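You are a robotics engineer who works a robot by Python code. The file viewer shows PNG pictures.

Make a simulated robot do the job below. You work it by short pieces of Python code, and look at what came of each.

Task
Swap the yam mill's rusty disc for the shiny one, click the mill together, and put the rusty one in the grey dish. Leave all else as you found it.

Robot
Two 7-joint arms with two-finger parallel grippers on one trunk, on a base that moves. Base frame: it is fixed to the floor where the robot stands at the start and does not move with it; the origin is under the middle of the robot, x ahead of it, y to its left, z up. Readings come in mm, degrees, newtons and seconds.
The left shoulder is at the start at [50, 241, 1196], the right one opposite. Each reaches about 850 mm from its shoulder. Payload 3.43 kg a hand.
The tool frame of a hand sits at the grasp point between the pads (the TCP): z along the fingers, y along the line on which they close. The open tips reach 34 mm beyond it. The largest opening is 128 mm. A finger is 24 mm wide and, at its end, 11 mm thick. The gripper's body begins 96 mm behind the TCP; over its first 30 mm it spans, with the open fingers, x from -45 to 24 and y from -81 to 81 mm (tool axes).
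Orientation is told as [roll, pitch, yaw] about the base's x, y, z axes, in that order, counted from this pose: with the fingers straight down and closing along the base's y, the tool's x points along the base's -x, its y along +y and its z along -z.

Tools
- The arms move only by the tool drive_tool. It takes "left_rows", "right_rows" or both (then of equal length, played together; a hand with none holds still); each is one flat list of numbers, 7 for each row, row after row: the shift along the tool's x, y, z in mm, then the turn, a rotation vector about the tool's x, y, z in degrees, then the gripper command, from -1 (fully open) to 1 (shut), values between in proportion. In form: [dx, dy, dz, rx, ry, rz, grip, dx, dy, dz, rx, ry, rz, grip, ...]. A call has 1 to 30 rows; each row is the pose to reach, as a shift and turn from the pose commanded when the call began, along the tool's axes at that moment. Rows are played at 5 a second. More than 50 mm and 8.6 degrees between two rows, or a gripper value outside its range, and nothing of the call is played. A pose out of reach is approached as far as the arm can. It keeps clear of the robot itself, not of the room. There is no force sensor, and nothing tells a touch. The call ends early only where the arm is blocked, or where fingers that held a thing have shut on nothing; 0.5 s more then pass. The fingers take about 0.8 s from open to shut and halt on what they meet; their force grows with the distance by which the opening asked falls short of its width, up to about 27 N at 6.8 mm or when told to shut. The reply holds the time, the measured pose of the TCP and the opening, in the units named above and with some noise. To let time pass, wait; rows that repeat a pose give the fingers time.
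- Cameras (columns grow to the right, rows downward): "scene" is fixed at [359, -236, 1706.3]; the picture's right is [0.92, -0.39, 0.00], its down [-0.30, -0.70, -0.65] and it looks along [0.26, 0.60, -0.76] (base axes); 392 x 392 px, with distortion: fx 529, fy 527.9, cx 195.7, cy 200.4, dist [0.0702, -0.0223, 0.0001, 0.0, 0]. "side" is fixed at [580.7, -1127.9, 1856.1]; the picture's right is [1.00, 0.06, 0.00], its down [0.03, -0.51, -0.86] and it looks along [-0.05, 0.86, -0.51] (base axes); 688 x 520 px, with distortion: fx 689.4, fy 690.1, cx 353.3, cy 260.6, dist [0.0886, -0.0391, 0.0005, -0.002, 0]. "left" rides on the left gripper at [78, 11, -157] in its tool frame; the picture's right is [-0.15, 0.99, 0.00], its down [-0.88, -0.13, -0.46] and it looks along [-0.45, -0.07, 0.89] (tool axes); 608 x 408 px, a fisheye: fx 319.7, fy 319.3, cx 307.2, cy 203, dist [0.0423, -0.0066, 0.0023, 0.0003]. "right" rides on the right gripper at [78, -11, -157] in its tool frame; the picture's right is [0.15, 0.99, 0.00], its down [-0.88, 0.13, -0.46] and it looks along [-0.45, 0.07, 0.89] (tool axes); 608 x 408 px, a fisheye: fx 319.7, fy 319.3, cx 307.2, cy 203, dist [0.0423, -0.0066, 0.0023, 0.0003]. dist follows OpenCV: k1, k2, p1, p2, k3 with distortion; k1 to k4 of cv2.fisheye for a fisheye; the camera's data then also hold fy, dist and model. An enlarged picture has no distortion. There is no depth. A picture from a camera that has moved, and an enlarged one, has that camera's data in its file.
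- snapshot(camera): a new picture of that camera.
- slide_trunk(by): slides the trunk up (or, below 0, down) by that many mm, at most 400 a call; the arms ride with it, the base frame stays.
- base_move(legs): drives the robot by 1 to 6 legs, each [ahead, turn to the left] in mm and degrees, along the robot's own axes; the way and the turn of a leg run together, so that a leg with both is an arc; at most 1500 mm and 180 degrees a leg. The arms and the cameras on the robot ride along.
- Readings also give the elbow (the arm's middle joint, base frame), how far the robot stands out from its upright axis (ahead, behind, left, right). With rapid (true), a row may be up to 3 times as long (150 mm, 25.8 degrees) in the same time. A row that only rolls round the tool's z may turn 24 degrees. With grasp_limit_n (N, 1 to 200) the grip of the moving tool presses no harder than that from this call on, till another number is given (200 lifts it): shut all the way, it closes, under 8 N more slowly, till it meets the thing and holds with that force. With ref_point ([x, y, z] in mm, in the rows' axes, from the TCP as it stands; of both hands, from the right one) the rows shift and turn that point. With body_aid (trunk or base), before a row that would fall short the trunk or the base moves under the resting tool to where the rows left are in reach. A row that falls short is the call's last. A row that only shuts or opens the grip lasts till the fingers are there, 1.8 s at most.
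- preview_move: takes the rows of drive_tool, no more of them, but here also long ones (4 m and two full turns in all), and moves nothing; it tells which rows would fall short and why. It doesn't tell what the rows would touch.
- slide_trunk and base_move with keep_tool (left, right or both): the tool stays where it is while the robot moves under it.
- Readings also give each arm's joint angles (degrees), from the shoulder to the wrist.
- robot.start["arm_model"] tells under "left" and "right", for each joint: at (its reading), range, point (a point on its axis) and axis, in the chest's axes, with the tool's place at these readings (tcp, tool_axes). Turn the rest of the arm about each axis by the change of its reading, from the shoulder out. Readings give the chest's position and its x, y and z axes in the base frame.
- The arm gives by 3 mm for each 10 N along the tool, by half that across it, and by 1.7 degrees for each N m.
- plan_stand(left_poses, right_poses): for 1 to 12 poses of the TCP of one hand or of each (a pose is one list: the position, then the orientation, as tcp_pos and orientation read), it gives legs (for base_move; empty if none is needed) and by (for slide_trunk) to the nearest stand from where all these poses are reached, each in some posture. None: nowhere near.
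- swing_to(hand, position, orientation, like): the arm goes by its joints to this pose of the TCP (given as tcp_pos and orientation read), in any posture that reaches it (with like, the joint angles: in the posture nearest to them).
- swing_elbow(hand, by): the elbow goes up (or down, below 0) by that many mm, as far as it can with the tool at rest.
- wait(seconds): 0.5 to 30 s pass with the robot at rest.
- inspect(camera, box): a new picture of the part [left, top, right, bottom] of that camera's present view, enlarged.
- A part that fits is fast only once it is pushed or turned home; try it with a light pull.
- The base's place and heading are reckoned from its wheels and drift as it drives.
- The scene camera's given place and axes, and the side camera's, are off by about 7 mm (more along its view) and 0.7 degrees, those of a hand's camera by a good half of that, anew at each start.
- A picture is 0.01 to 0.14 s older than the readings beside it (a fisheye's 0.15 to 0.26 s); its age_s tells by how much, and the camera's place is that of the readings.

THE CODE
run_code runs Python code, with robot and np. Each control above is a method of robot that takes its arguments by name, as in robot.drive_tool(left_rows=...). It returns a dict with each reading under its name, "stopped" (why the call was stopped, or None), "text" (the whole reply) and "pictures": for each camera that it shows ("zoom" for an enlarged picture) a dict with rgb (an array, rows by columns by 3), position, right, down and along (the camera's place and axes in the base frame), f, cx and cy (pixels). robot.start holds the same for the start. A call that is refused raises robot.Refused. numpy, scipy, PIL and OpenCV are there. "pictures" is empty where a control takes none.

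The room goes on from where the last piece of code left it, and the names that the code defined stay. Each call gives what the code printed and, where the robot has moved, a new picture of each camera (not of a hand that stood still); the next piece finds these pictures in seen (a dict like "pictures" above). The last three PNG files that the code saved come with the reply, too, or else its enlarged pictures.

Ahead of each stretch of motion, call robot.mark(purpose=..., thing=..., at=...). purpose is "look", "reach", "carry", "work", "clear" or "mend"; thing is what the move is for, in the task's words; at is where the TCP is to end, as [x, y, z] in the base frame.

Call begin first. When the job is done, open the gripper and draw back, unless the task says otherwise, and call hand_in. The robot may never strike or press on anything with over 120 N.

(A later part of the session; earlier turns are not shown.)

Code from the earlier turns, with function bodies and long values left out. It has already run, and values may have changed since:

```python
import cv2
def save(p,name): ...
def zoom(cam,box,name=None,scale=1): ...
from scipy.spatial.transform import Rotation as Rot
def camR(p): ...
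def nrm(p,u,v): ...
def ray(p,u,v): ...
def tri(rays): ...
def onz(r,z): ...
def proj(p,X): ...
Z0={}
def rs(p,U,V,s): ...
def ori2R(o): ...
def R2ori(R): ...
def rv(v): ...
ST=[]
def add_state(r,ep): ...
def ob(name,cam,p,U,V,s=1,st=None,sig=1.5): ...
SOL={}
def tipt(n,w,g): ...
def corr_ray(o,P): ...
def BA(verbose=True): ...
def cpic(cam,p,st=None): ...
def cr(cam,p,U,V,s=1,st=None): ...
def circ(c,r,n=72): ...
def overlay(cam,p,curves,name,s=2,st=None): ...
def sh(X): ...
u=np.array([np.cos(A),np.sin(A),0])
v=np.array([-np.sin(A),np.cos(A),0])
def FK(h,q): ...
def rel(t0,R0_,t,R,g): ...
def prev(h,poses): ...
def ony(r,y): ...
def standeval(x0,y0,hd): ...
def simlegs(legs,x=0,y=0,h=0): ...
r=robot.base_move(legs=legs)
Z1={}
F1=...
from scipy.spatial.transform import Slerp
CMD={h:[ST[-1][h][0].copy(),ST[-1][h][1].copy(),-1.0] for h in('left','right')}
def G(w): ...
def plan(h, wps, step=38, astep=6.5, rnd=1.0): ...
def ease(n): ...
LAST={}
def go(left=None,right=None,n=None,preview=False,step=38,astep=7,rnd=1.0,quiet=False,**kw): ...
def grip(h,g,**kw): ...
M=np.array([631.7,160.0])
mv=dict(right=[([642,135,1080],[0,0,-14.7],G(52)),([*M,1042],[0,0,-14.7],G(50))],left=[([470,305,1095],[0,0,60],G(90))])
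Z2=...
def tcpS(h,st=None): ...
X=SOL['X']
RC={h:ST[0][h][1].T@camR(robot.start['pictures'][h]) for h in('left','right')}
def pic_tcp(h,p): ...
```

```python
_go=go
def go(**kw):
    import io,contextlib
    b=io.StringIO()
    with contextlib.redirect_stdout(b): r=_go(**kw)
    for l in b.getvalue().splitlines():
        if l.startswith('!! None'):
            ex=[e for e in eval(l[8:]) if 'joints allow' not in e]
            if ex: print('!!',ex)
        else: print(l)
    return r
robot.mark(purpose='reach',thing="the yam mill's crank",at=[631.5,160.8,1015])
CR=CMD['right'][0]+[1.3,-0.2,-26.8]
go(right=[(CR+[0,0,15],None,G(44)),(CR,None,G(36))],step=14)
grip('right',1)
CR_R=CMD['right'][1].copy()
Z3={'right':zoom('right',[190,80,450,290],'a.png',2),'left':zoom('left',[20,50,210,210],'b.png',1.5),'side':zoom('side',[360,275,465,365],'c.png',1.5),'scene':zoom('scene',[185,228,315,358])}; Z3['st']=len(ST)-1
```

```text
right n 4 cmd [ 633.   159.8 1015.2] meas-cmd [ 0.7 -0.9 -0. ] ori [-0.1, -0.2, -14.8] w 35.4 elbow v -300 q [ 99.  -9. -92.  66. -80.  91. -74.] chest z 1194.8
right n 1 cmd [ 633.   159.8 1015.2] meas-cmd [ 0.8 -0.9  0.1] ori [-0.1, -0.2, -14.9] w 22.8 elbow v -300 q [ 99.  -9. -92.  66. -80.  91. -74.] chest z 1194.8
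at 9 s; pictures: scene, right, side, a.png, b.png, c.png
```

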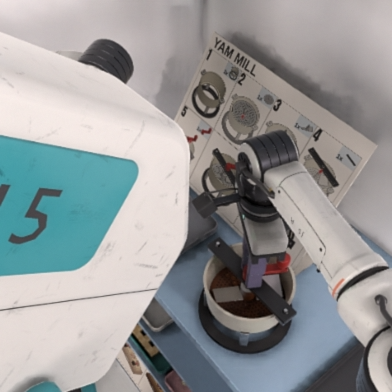

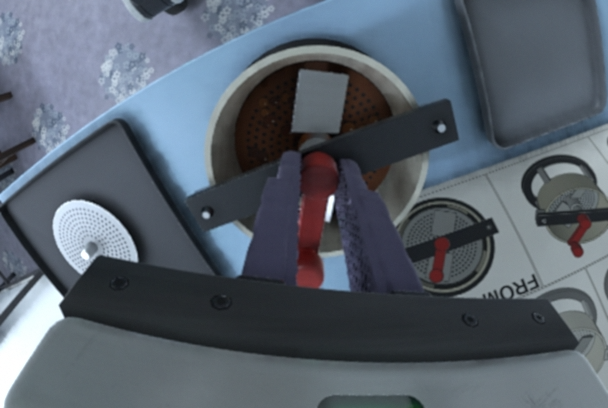

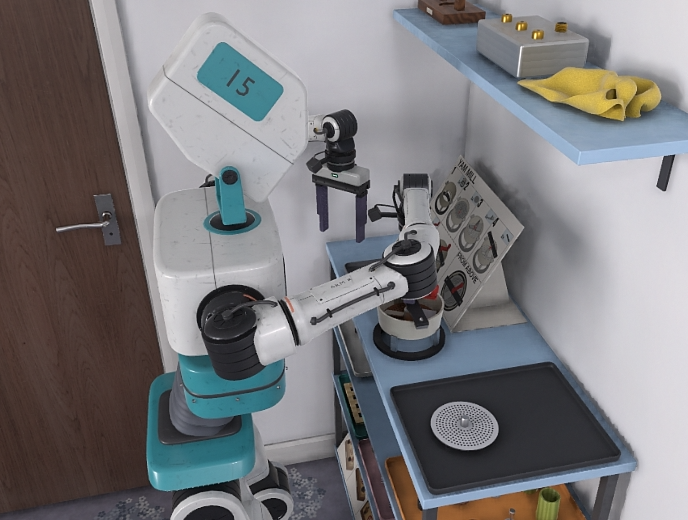

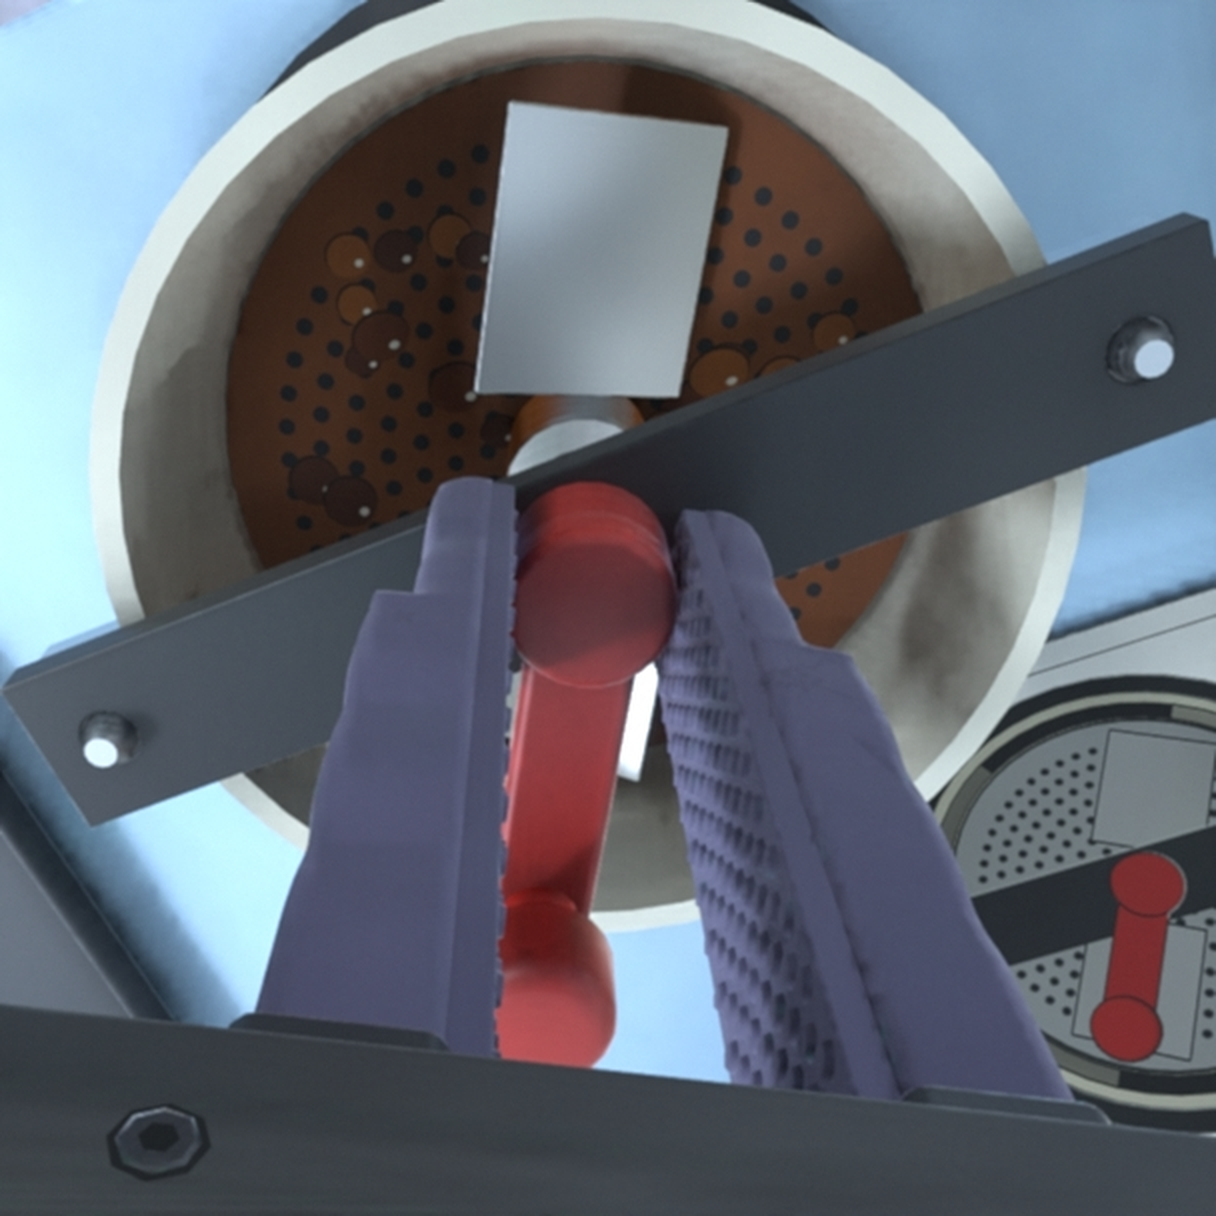

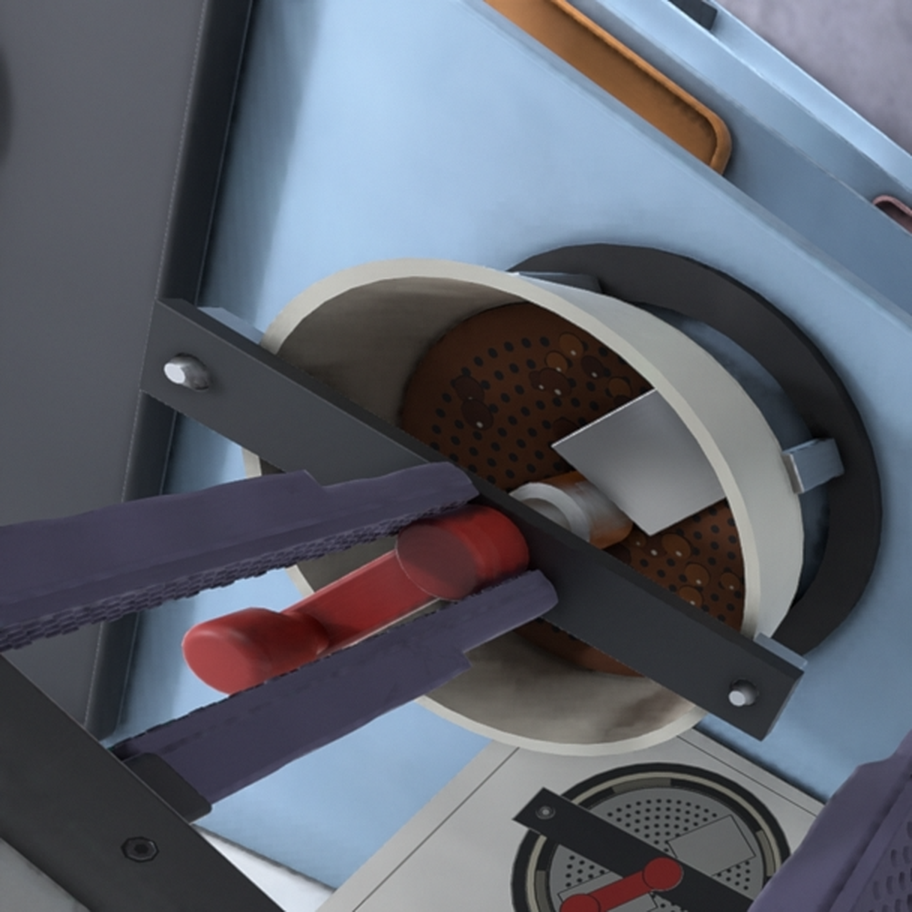

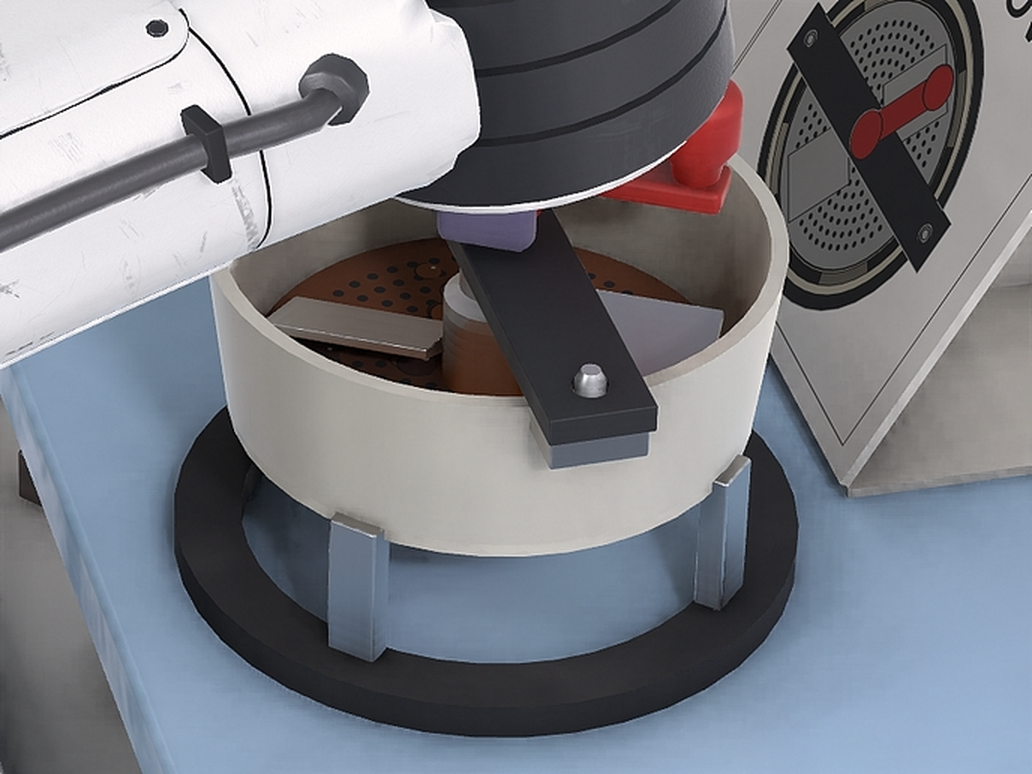

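```python
for k,uv in {'pinA':(1154,358),'pinB':(100,752),'bl2':(680,398),'bl3':(476,391),'bl5':(639,781),'bl1':(728,127),'bl4':(510,102),'barB_r':(92,826)}.items(): ob(k,'right',Z3['right'],*uv,2,sig=2)
for k,uv in {'pinA':(738,697),'pinB':(175,373),'bl2':(650,535),'bl3':(552,444),'barA_r':(762,741),'barB_r':(138,386)}.items(): ob(k,'left',Z3['left'],*uv,1.5,sig=1.5)
ob('T:right:-:+:o','side',Z3['side'],440,240,1.5,sig=3); ob('T:right:-:-:o','side',Z3['side'],526,253,1.5,sig=3)
BA(False); X=SOL['X']; print(X['hub'],(X['pinA']+X['pinB'])/2,X['barA_l'][2],'tcp',tcpS('right')[0],R2ori(tcpS('right')[1]),'read',ST[-1]['right'][0],'prev',tcpS('right',2)[0])
def shift(a,b,box,rng=40):
    l,t,r_,bt=box; A_=cv2.cvtColor(a['rgb'],cv2.COLOR_RGB2GRAY); B_=cv2.cvtColor(b['rgb'],cv2.COLOR_RGB2GRAY)
    l0,t0=max(l-rng,0),max(t-rng,0)
    m=cv2.matchTemplate(B_[t0:bt+rng,l0:r_+rng],A_[t:bt,l:r_],cv2.TM_CCOEFF_NORMED); j,i=np.unravel_index(m.argmax(),m.shape)
    sub=lambda a,b,c:(a-c)/(2*(a-2*b+c))
    try: return np.array([i+l0-l+sub(*m[j,i-1:i+2]),j+t0-t+sub(*m[j-1:j+2,i]),m.max()])
    except Exception: return np.array([i+l0-l,j+t0-t,m.max()])
def millcheck(name='c.png'):
    p=zoom('side',[360,275,465,365],name,1.5); print('mill shift px (0.35 mm each)',shift(Z3['side'],p,[205,330,275,450]),shift(Z3['side'],p,[450,295,520,415])); return p
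robot.mark(purpose='work',thing="the yam mill's crank",at=[float(x) for x in CR+[0,0,30]])
go(right=[(CR+[0,0,7],None,None)],n=4)
zoom('left',[20,50,210,210],'b.png',1.5); millcheck();
```

```text
big T:right:+:+:i right 0 3.0
  big T:right:-:+:i right 0 2.6
  big T:right:-:-:i right 0 2.6
  big knob right 2 2.6
[631.19 160.52 998.  ] [631.48 160.2  983.22] 977.7654169205434 tcp [ 633.89  159.6  1015.17] [ -0.07  -0.2  -14.9 ] read [ 633.8  158.9 1015.3] prev [ 630.25  160.66 1041.8 ]
right n 4 cmd [ 633.   159.8 1022.2] meas-cmd [-0.7  0.9 -0. ] ori [-0.1, -0.2, -14.9] w 22.8 elbow v -300 q [100.  -9. -91.  65. -80.  92. -74.] chest z 1194.8
mill shift px (0.35 mm each) [ 0. -0.  1.] [-0. -0.  1.]
at 10 s; pictures: scene, right, side, b.png, c.png
```

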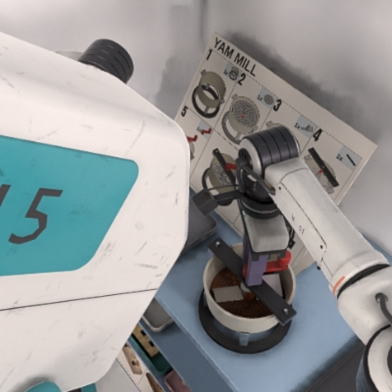

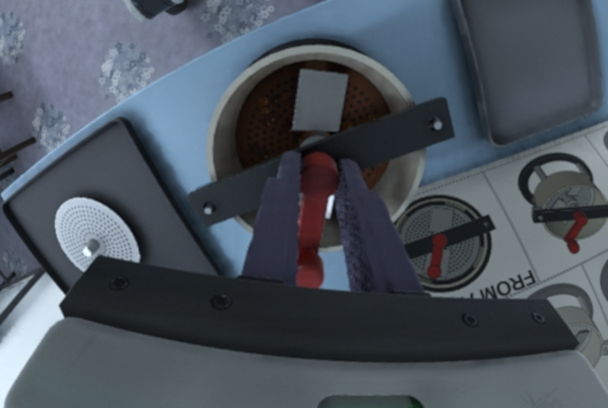

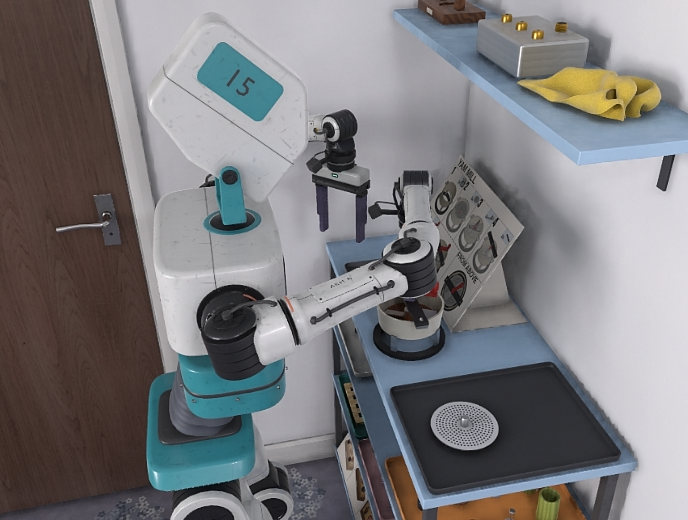

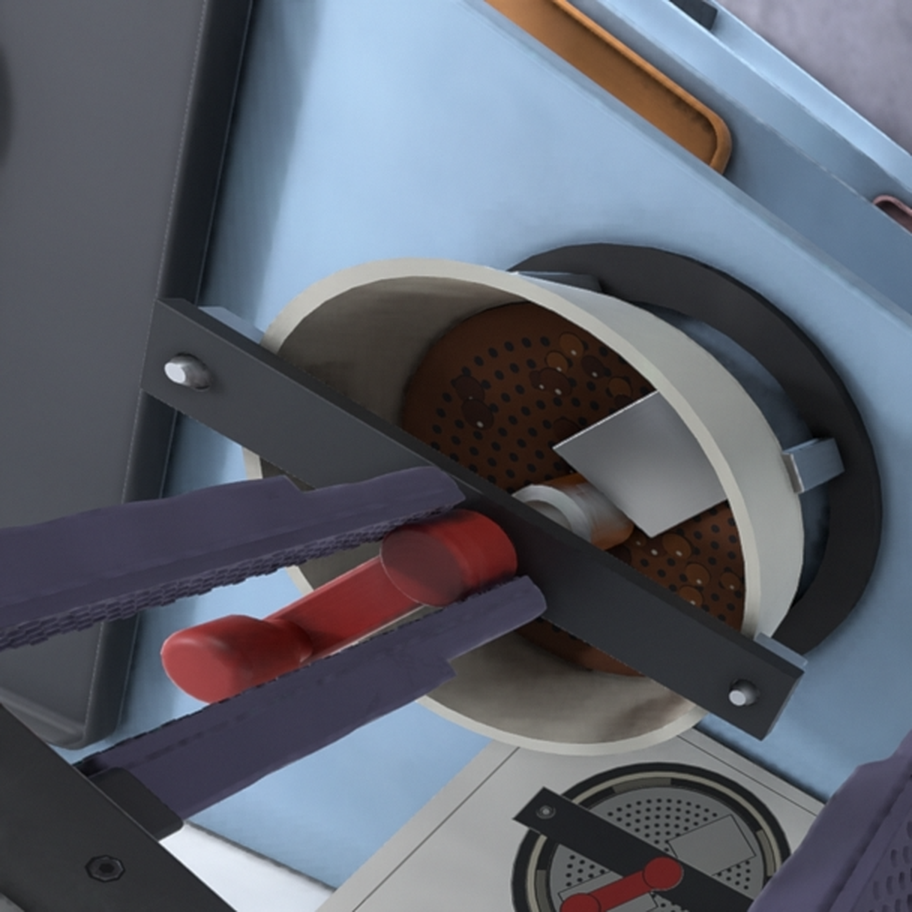

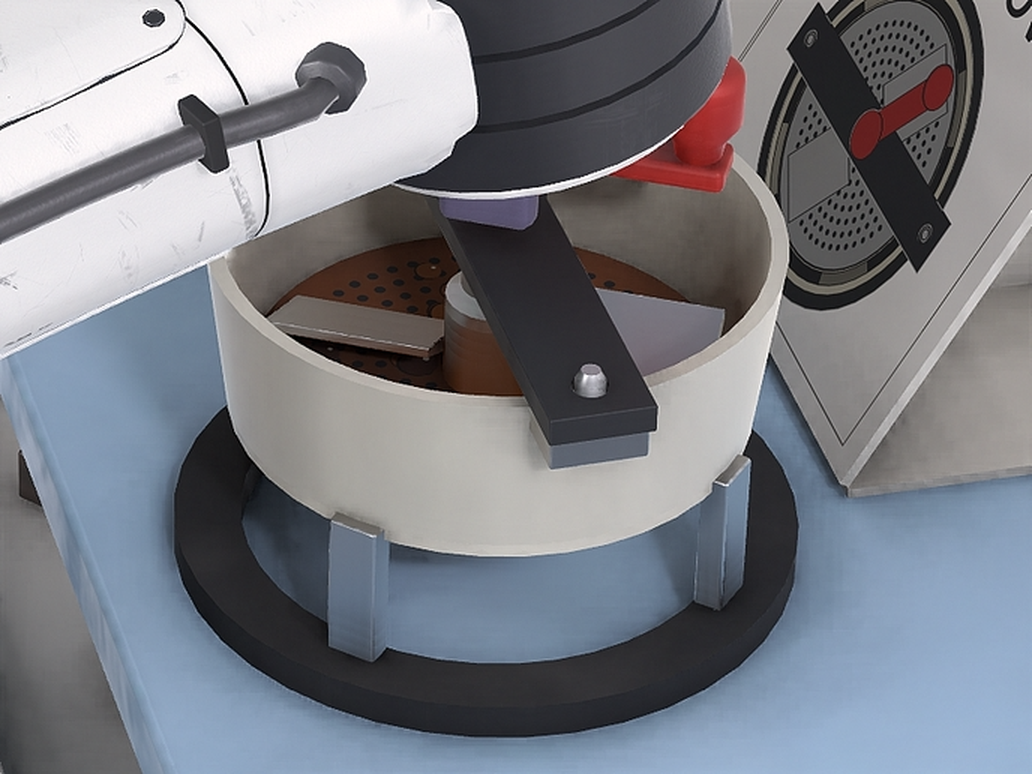

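```python
Z4={'right':zoom('right',[190,80,450,290]),'st':len(ST)-1}
print('crank in hand',shift(Z3['right'],Z4['right'],[262,300,332,350]),shift(Z3['right'],Z4['right'],[255,480,315,535]))
M=(X['pinA']+X['pinB'])[:2]/2; d=X['pinA']-X['pinB']; BY=np.degrees(np.arctan2(d[1],d[0])); print(M,BY)
robot.mark(purpose='carry',thing="the yam mill's crank",at=[594,-414,990])
go(right=[(CR+[0,0,30],None,None)],step=10,quiet=True)
mv=dict(right=[(CR+[0,-15,48],None,None),([650,-120,1055],None,None),([594,-414,990],None,None)],left=[([600,190,1075],[0,0,BY],G(58)),([*M,1034],[0,0,BY],G(52))])
if go(**mv,preview=True,step=44):
    robot.mark(purpose='reach',thing="the yam mill's bar",at=[*M,1005])
    go(**mv,step=44)
    Z5={'left':zoom('left',[180,90,420,280],'a.png',2),'scene':zoom('scene',[195,228,305,338],'b.png',2.5),'side':zoom('side',[375,265,455,330],'c.png',1.5),'st':len(ST)-1}
```

```text
crank in hand [-0.41 -0.25  0.97] [ 0.07 -0.15  1.  ]
[631.48 160.2 ] 105.46444774421089
15 rows: every row is in reach
left n 15 cmd [ 631.48  160.2  1034.  ] meas-cmd [ 1.02 -1.   -1.4 ] ori [0.1, 0.0, 105.6] w 52.6 elbow v 255 q [104.  31. -94. 100. -78.  91. -22.] chest z 1194.9
right n 15 cmd [ 594. -414.  990.] meas-cmd [-1.3  0.6 -1.5] ori [-0.1, -0.2, -14.8] w 22.8 elbow v -671 q [  99.  108.  -91.  134.  -87.   98. -123.] chest z 1194.9
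at 14 s; pictures: scene, right, left, side, a.png, b.png, c.png
```

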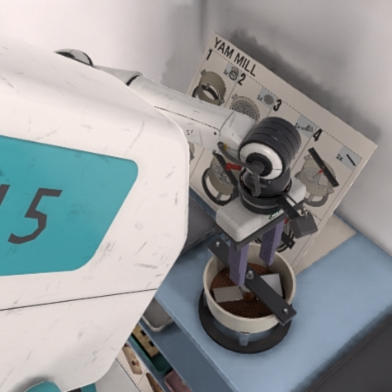

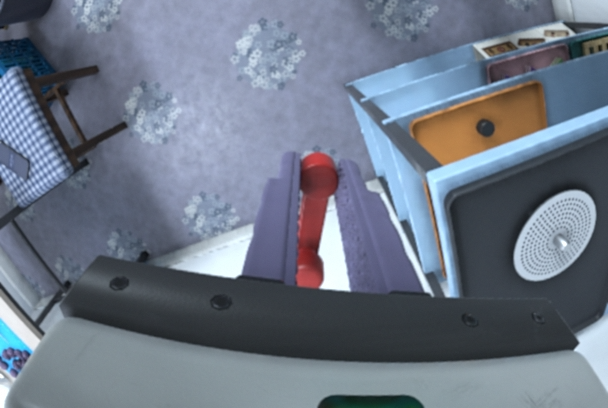

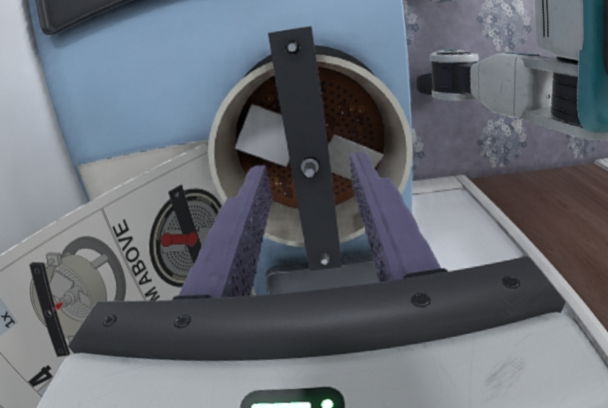

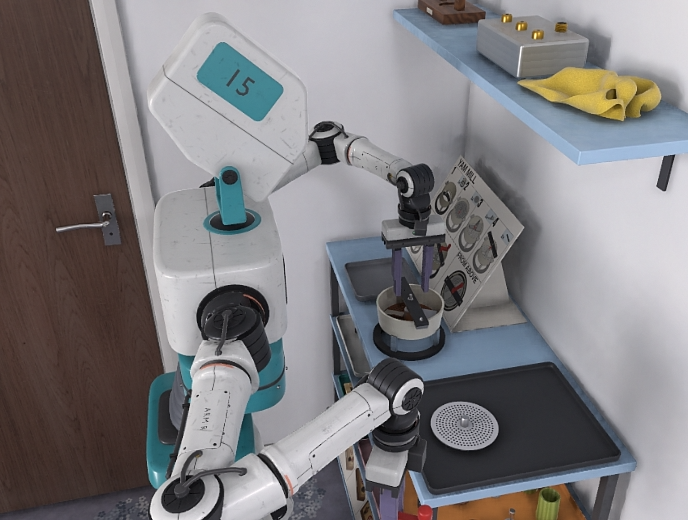

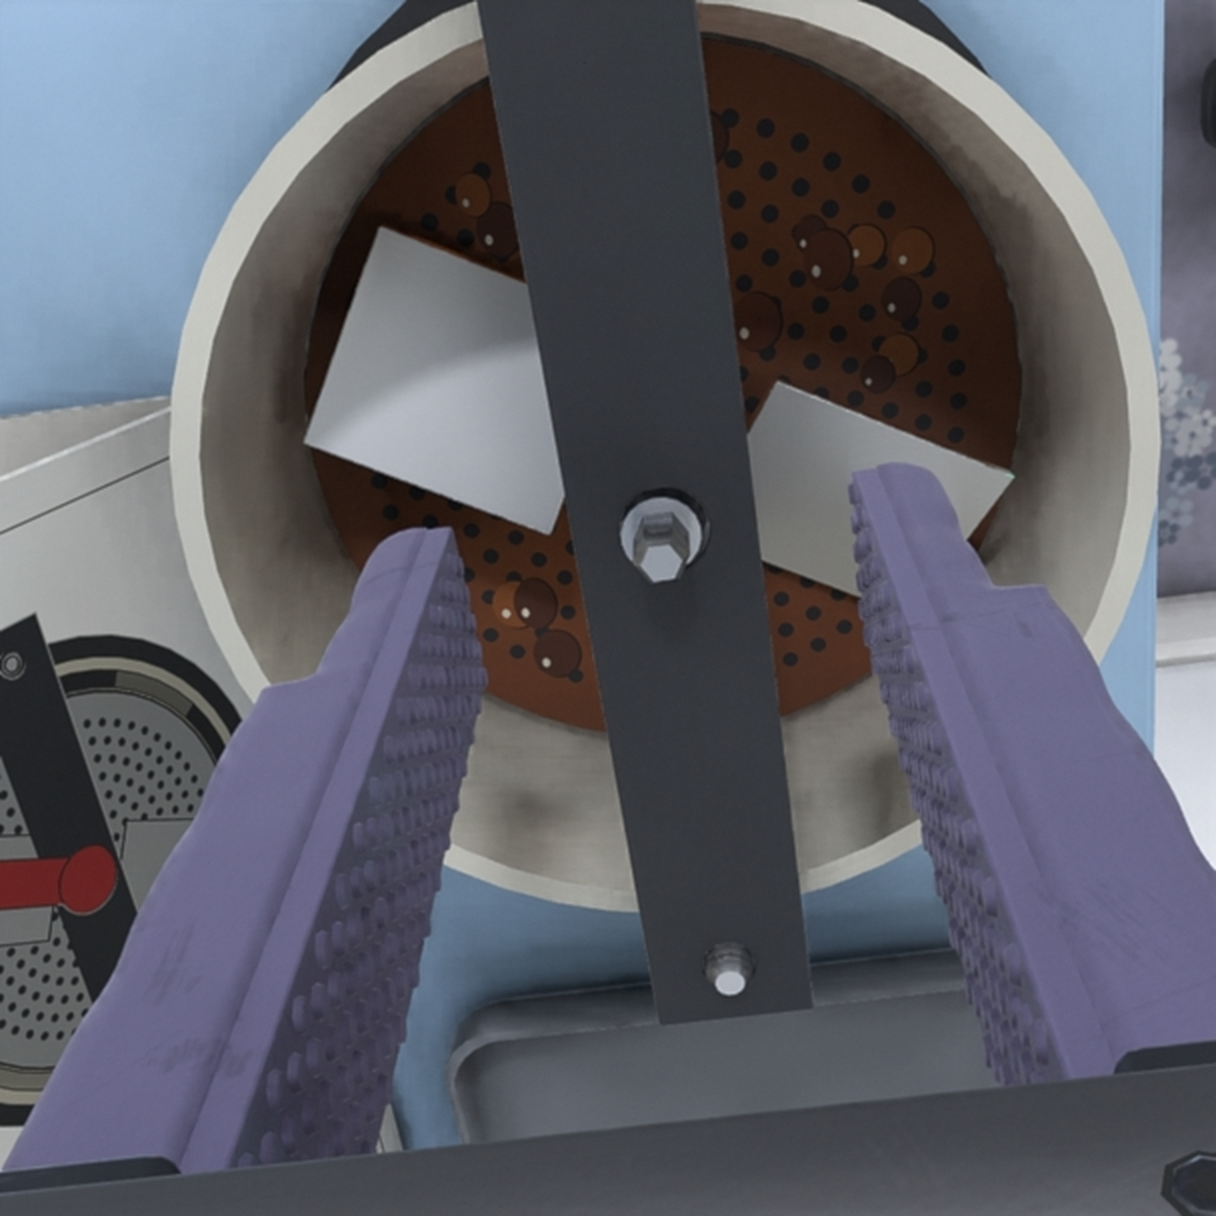

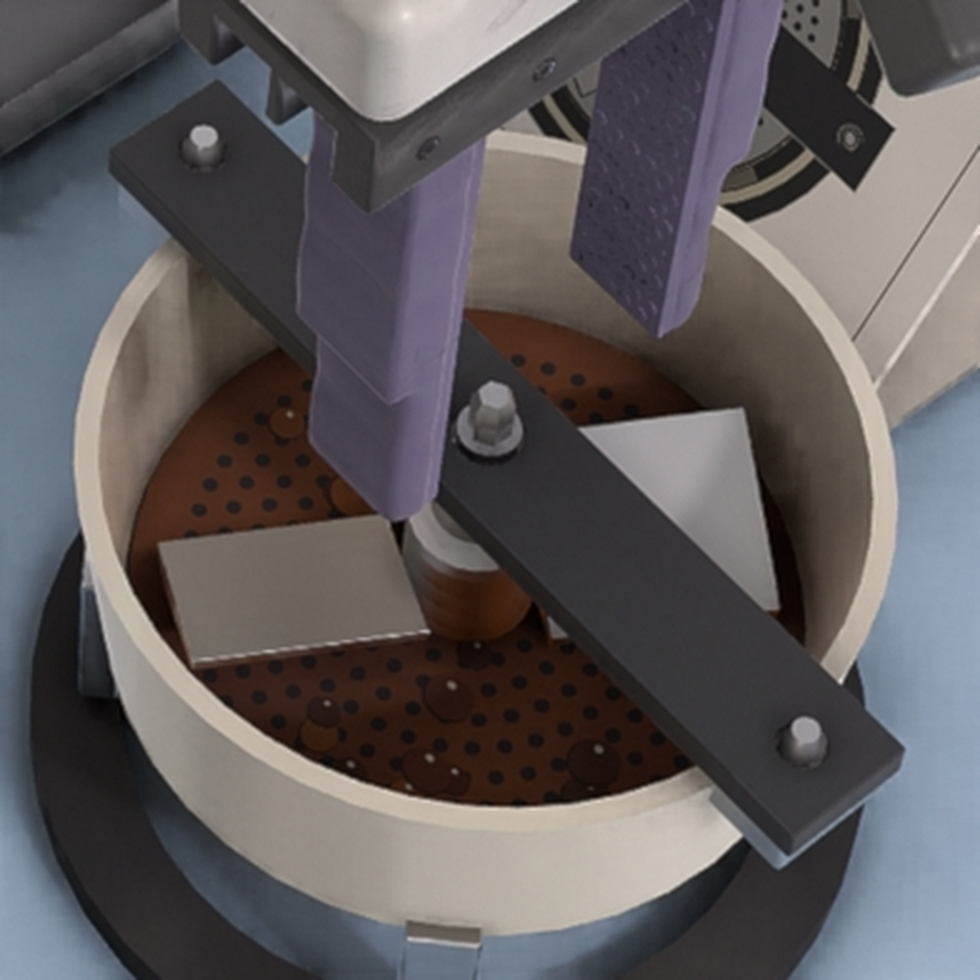

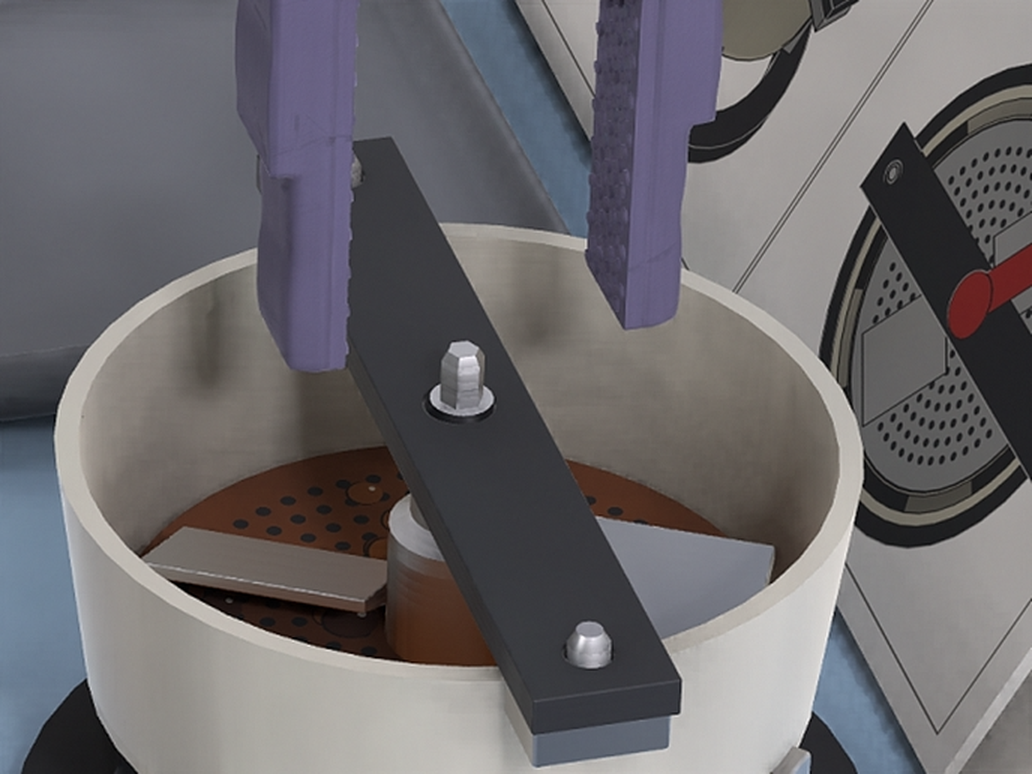

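```python
for k,uv in {'pinA':(730,981),'barA_r':(660,1024),'barA_l':(814,1008),'hex0':(661,563)}.items(): ob(k,'left',Z5['left'],*uv,2,sig=1.5)
ob('hex0','scene',Z5['scene'],495,395,2.5); ob('hex0','side',Z5['side'],462,350,1.5)
ob('T:left:-:+:i','left',Z5['left'],450,527,2,sig=3); ob('T:left:-:-:i','left',Z5['left'],486,680,2,sig=4); ob('T:left:+:+:i','left',Z5['left'],853,471,2,sig=3)
ob('T:left:-:+:i','scene',Z5['scene'],659,338,2.5,sig=2); ob('T:left:-:-:i','scene',Z5['scene'],570,257,2.5,sig=2)
ob('T:left:-:+:i','side',Z5['side'],624,330,1.5,sig=2); ob('T:left:-:-:i','side',Z5['side'],587,261,1.5,sig=2); ob('T:left:+:+:i','side',Z5['side'],346,369,1.5,sig=2)
BA(False); X=SOL['X']; print(X['hex0'],(X['pinA']+X['pinB'])/2,X['barA_l'][2],'tcp',tcpS('left')[0],R2ori(tcpS('left')[1]),'read',ST[-1]['left'][0]); print(SOL['cam'],SOL['g'])
def zat(r,xy):
    o,d=r; s=((np.array(xy)-o[:2])@d[:2])/(d[:2]@d[:2]); return (o+s*d)[2]
print('bar bottom',zat(cr('side',Z0['side'],714,977,2),X['barB_l'][:2]),zat(cr('side',Z0['side'],927,944,2),X['barB_r'][:2]),'top',zat(cr('side',Z0['side'],714,930,2),X['barB_l'][:2]))
M=(X['pinA']+X['pinB'])[:2]/2; d=X['pinA']-X['pinB']; BY=np.degrees(np.arctan2(d[1],d[0])); print(M,BY,X['peg'])
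Z5['sideT']=zoom('side',[365,310,565,460]); Z5['sceneT']=zoom('scene',[190,200,392,392])
overlay('side',Z0['mill'],[circ([*M,z],r) for z,r in((970,75.5),(970,71.5),(870,83.5),(878,83.5),(922,63.5))],'a.png',2)
overlay('side',Z5['sideT'],[],'b.png',2); overlay('scene',Z5['sceneT'],[circ([*M,z],r) for z,r in((970,75.5),(970,71.5),(870,83.5),(878,83.5),(922,63.5))],'c.png',3)
```

```text
big T:right:+:+:i right 0 3.0
  big T:right:-:+:i right 0 2.9
  big T:right:-:-:i right 0 2.8
  big knob right 2 2.5
[632.12 160.86 989.96] [631.6  160.4  983.02] 977.6524627328741 tcp [ 632.47  159.34 1033.08] [  0.1   -0.05 105.61] read [ 632.5  159.2 1032.6]
{'scene': array([  5.45,  -4.66, -14.47,  -0.03,   0.02,  -0.34]), 'side': array([-0.32, -1.04, -3.91, -0.29, -0.11,  0.68]), 'left': array([ 0.55, -0.6 , -0.66, -0.21, -0.43, -0.21]), 'right': array([-6.4 ,  1.31,  6.56, -0.19,  0.06,  0.13])} [-0.33  0.68  0.06  0.91]
bar bottom 969.8171728308738 970.5399301682879 top 977.0500464740102
[631.6 160.4] 105.41565780519868 [ 733.37 -130.71  904.02]
at 14 s; pictures: a.png, b.png, c.png
```

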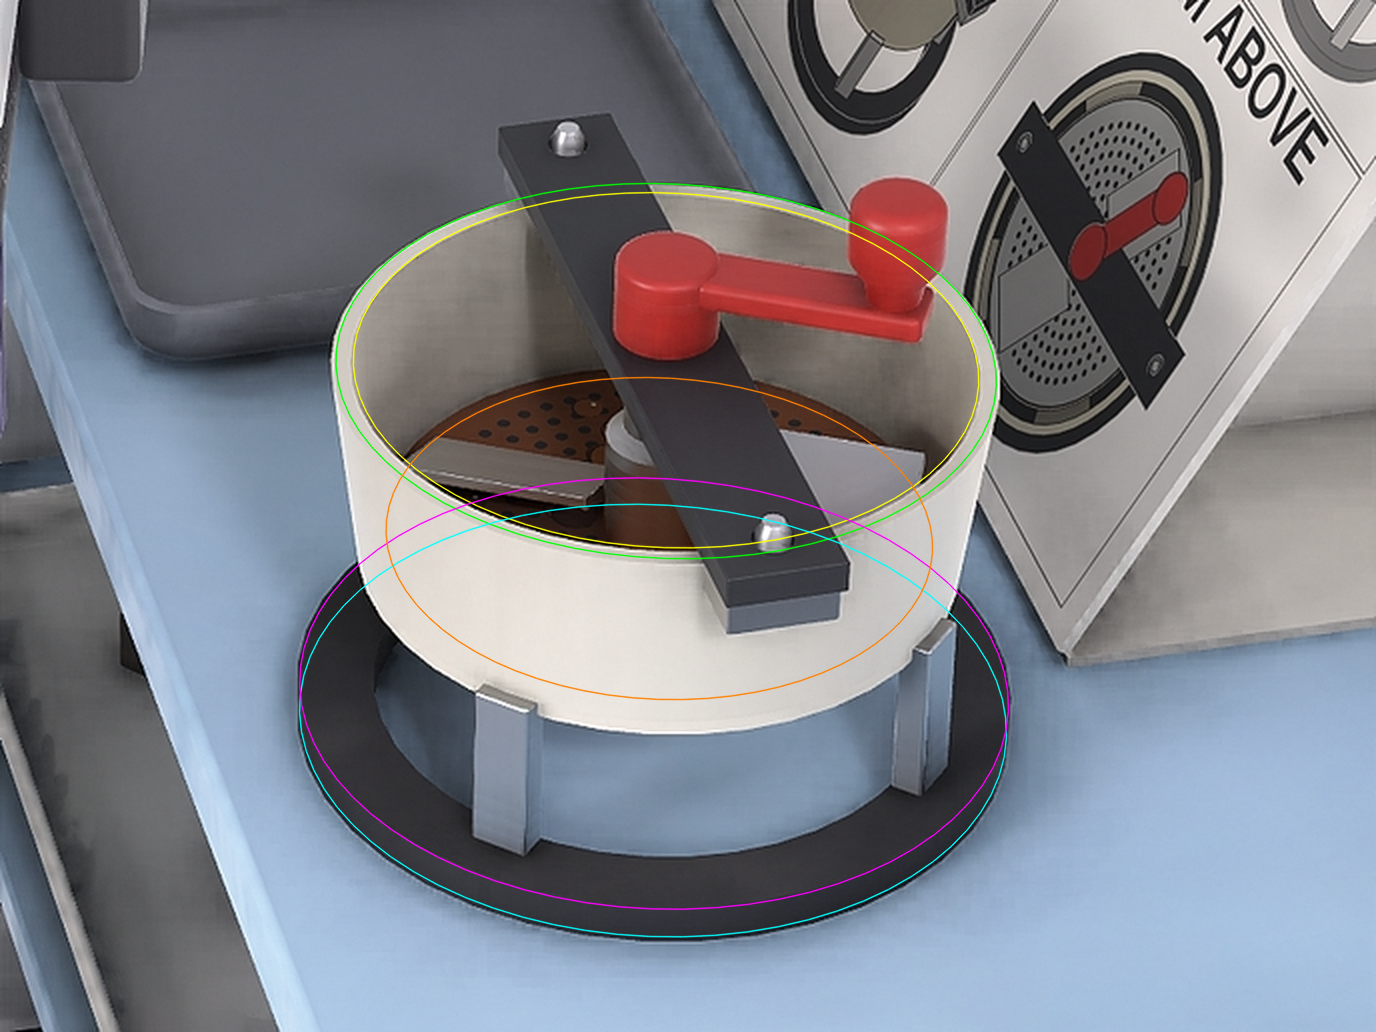

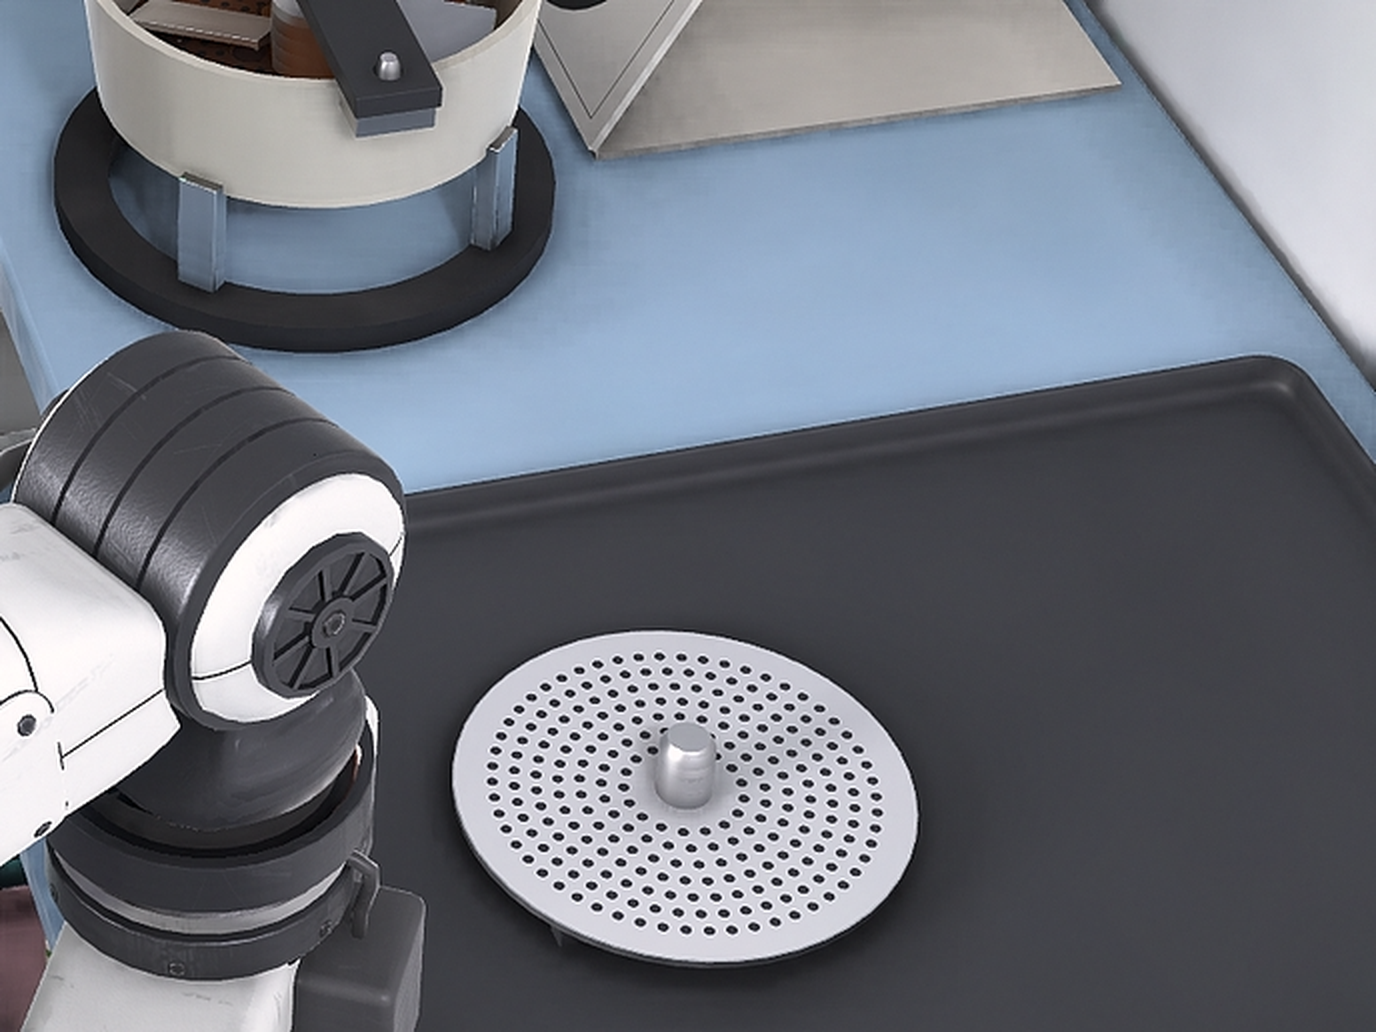

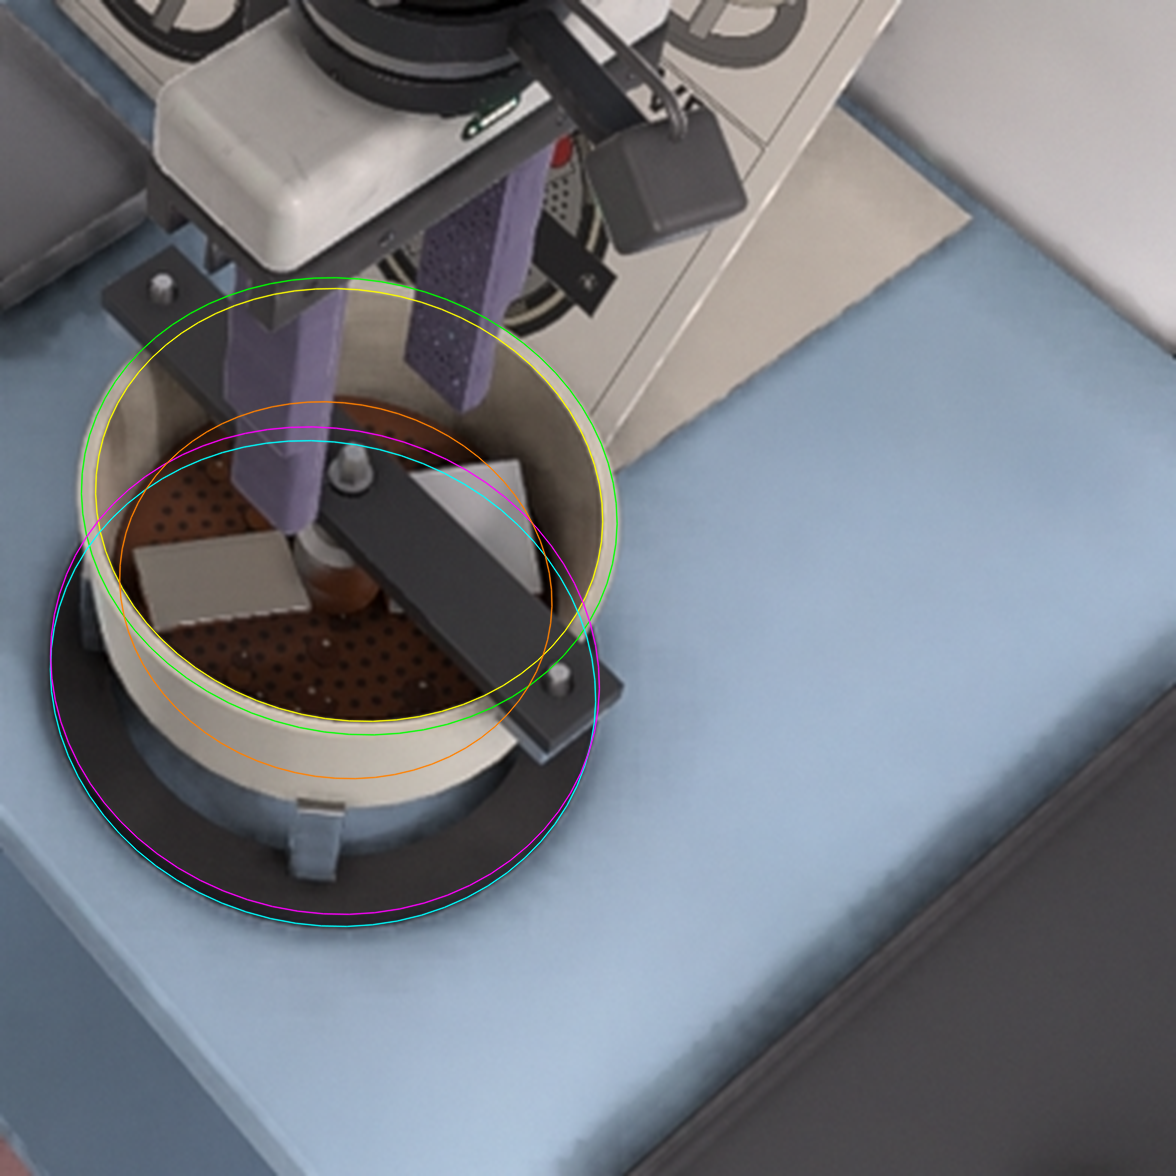

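```python
for uv in((600,463),(1000,397)): print('tray rim',[sh(onz(cr('side',Z5['sideT'],*uv,2),z))[:2] for z in(878,882,886)])
for uv in((750,1050),(1100,725)): print('tray rim',[sh(onz(cr('scene',Z5['sceneT'],*uv,3),z))[:2] for z in(878,882,886)])
def W(uu,vv,z): return uu*u+vv*v+np.array([0,0,z])
BAR=np.array([M[0]-.3,M[1]+.7,1005.6])
robot.mark(purpose='reach',thing="the yam mill's bar",at=BAR.tolist())
go(left=[(BAR+[0,0,15],[0,0,BY-.1],G(46)),(BAR,None,G(40))],step=14)
grip('left',1)
Z6={'left':zoom('left',[170,15,450,295],'a.png',2),'scene':zoom('scene',[195,228,305,338],'b.png',2.5),'side':zoom('side',[375,265,455,330],'c.png',1.5),'st':len(ST)-1}
```

```text
tray rim [array([ 697.88, -179.86]), array([ 696.06, -184.2 ]), array([ 694.23, -188.54])]
tray rim [array([ 830.7 , -179.56]), array([ 828.34, -183.9 ]), array([ 825.97, -188.23])]
tray rim [array([ 661.18, -182.78]), array([ 659.38, -183.48]), array([ 657.58, -184.18])]
tray rim [array([ 818.3, -179.5]), array([ 815.75, -180.21]), array([ 813.2 , -180.93])]
left n 4 cmd [ 631.3  161.1 1005.6] meas-cmd [ 0.9 -0.8 -0.5] ori [0.0, -0.1, 105.1] w 41.7 elbow v 256 q [101.  31. -95. 101. -81.  89. -22.] chest z 1194.9
left n 1 cmd [ 631.3  161.1 1005.6] meas-cmd [ 1.  -0.8 -0.5] ori [0.0, -0.1, 105.1] w 27.5 elbow v 256 q [101.  31. -95. 101. -81.  89. -22.] chest z 1194.9
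at 17 s; pictures: scene, left, side, a.png, b.png, c.png
```

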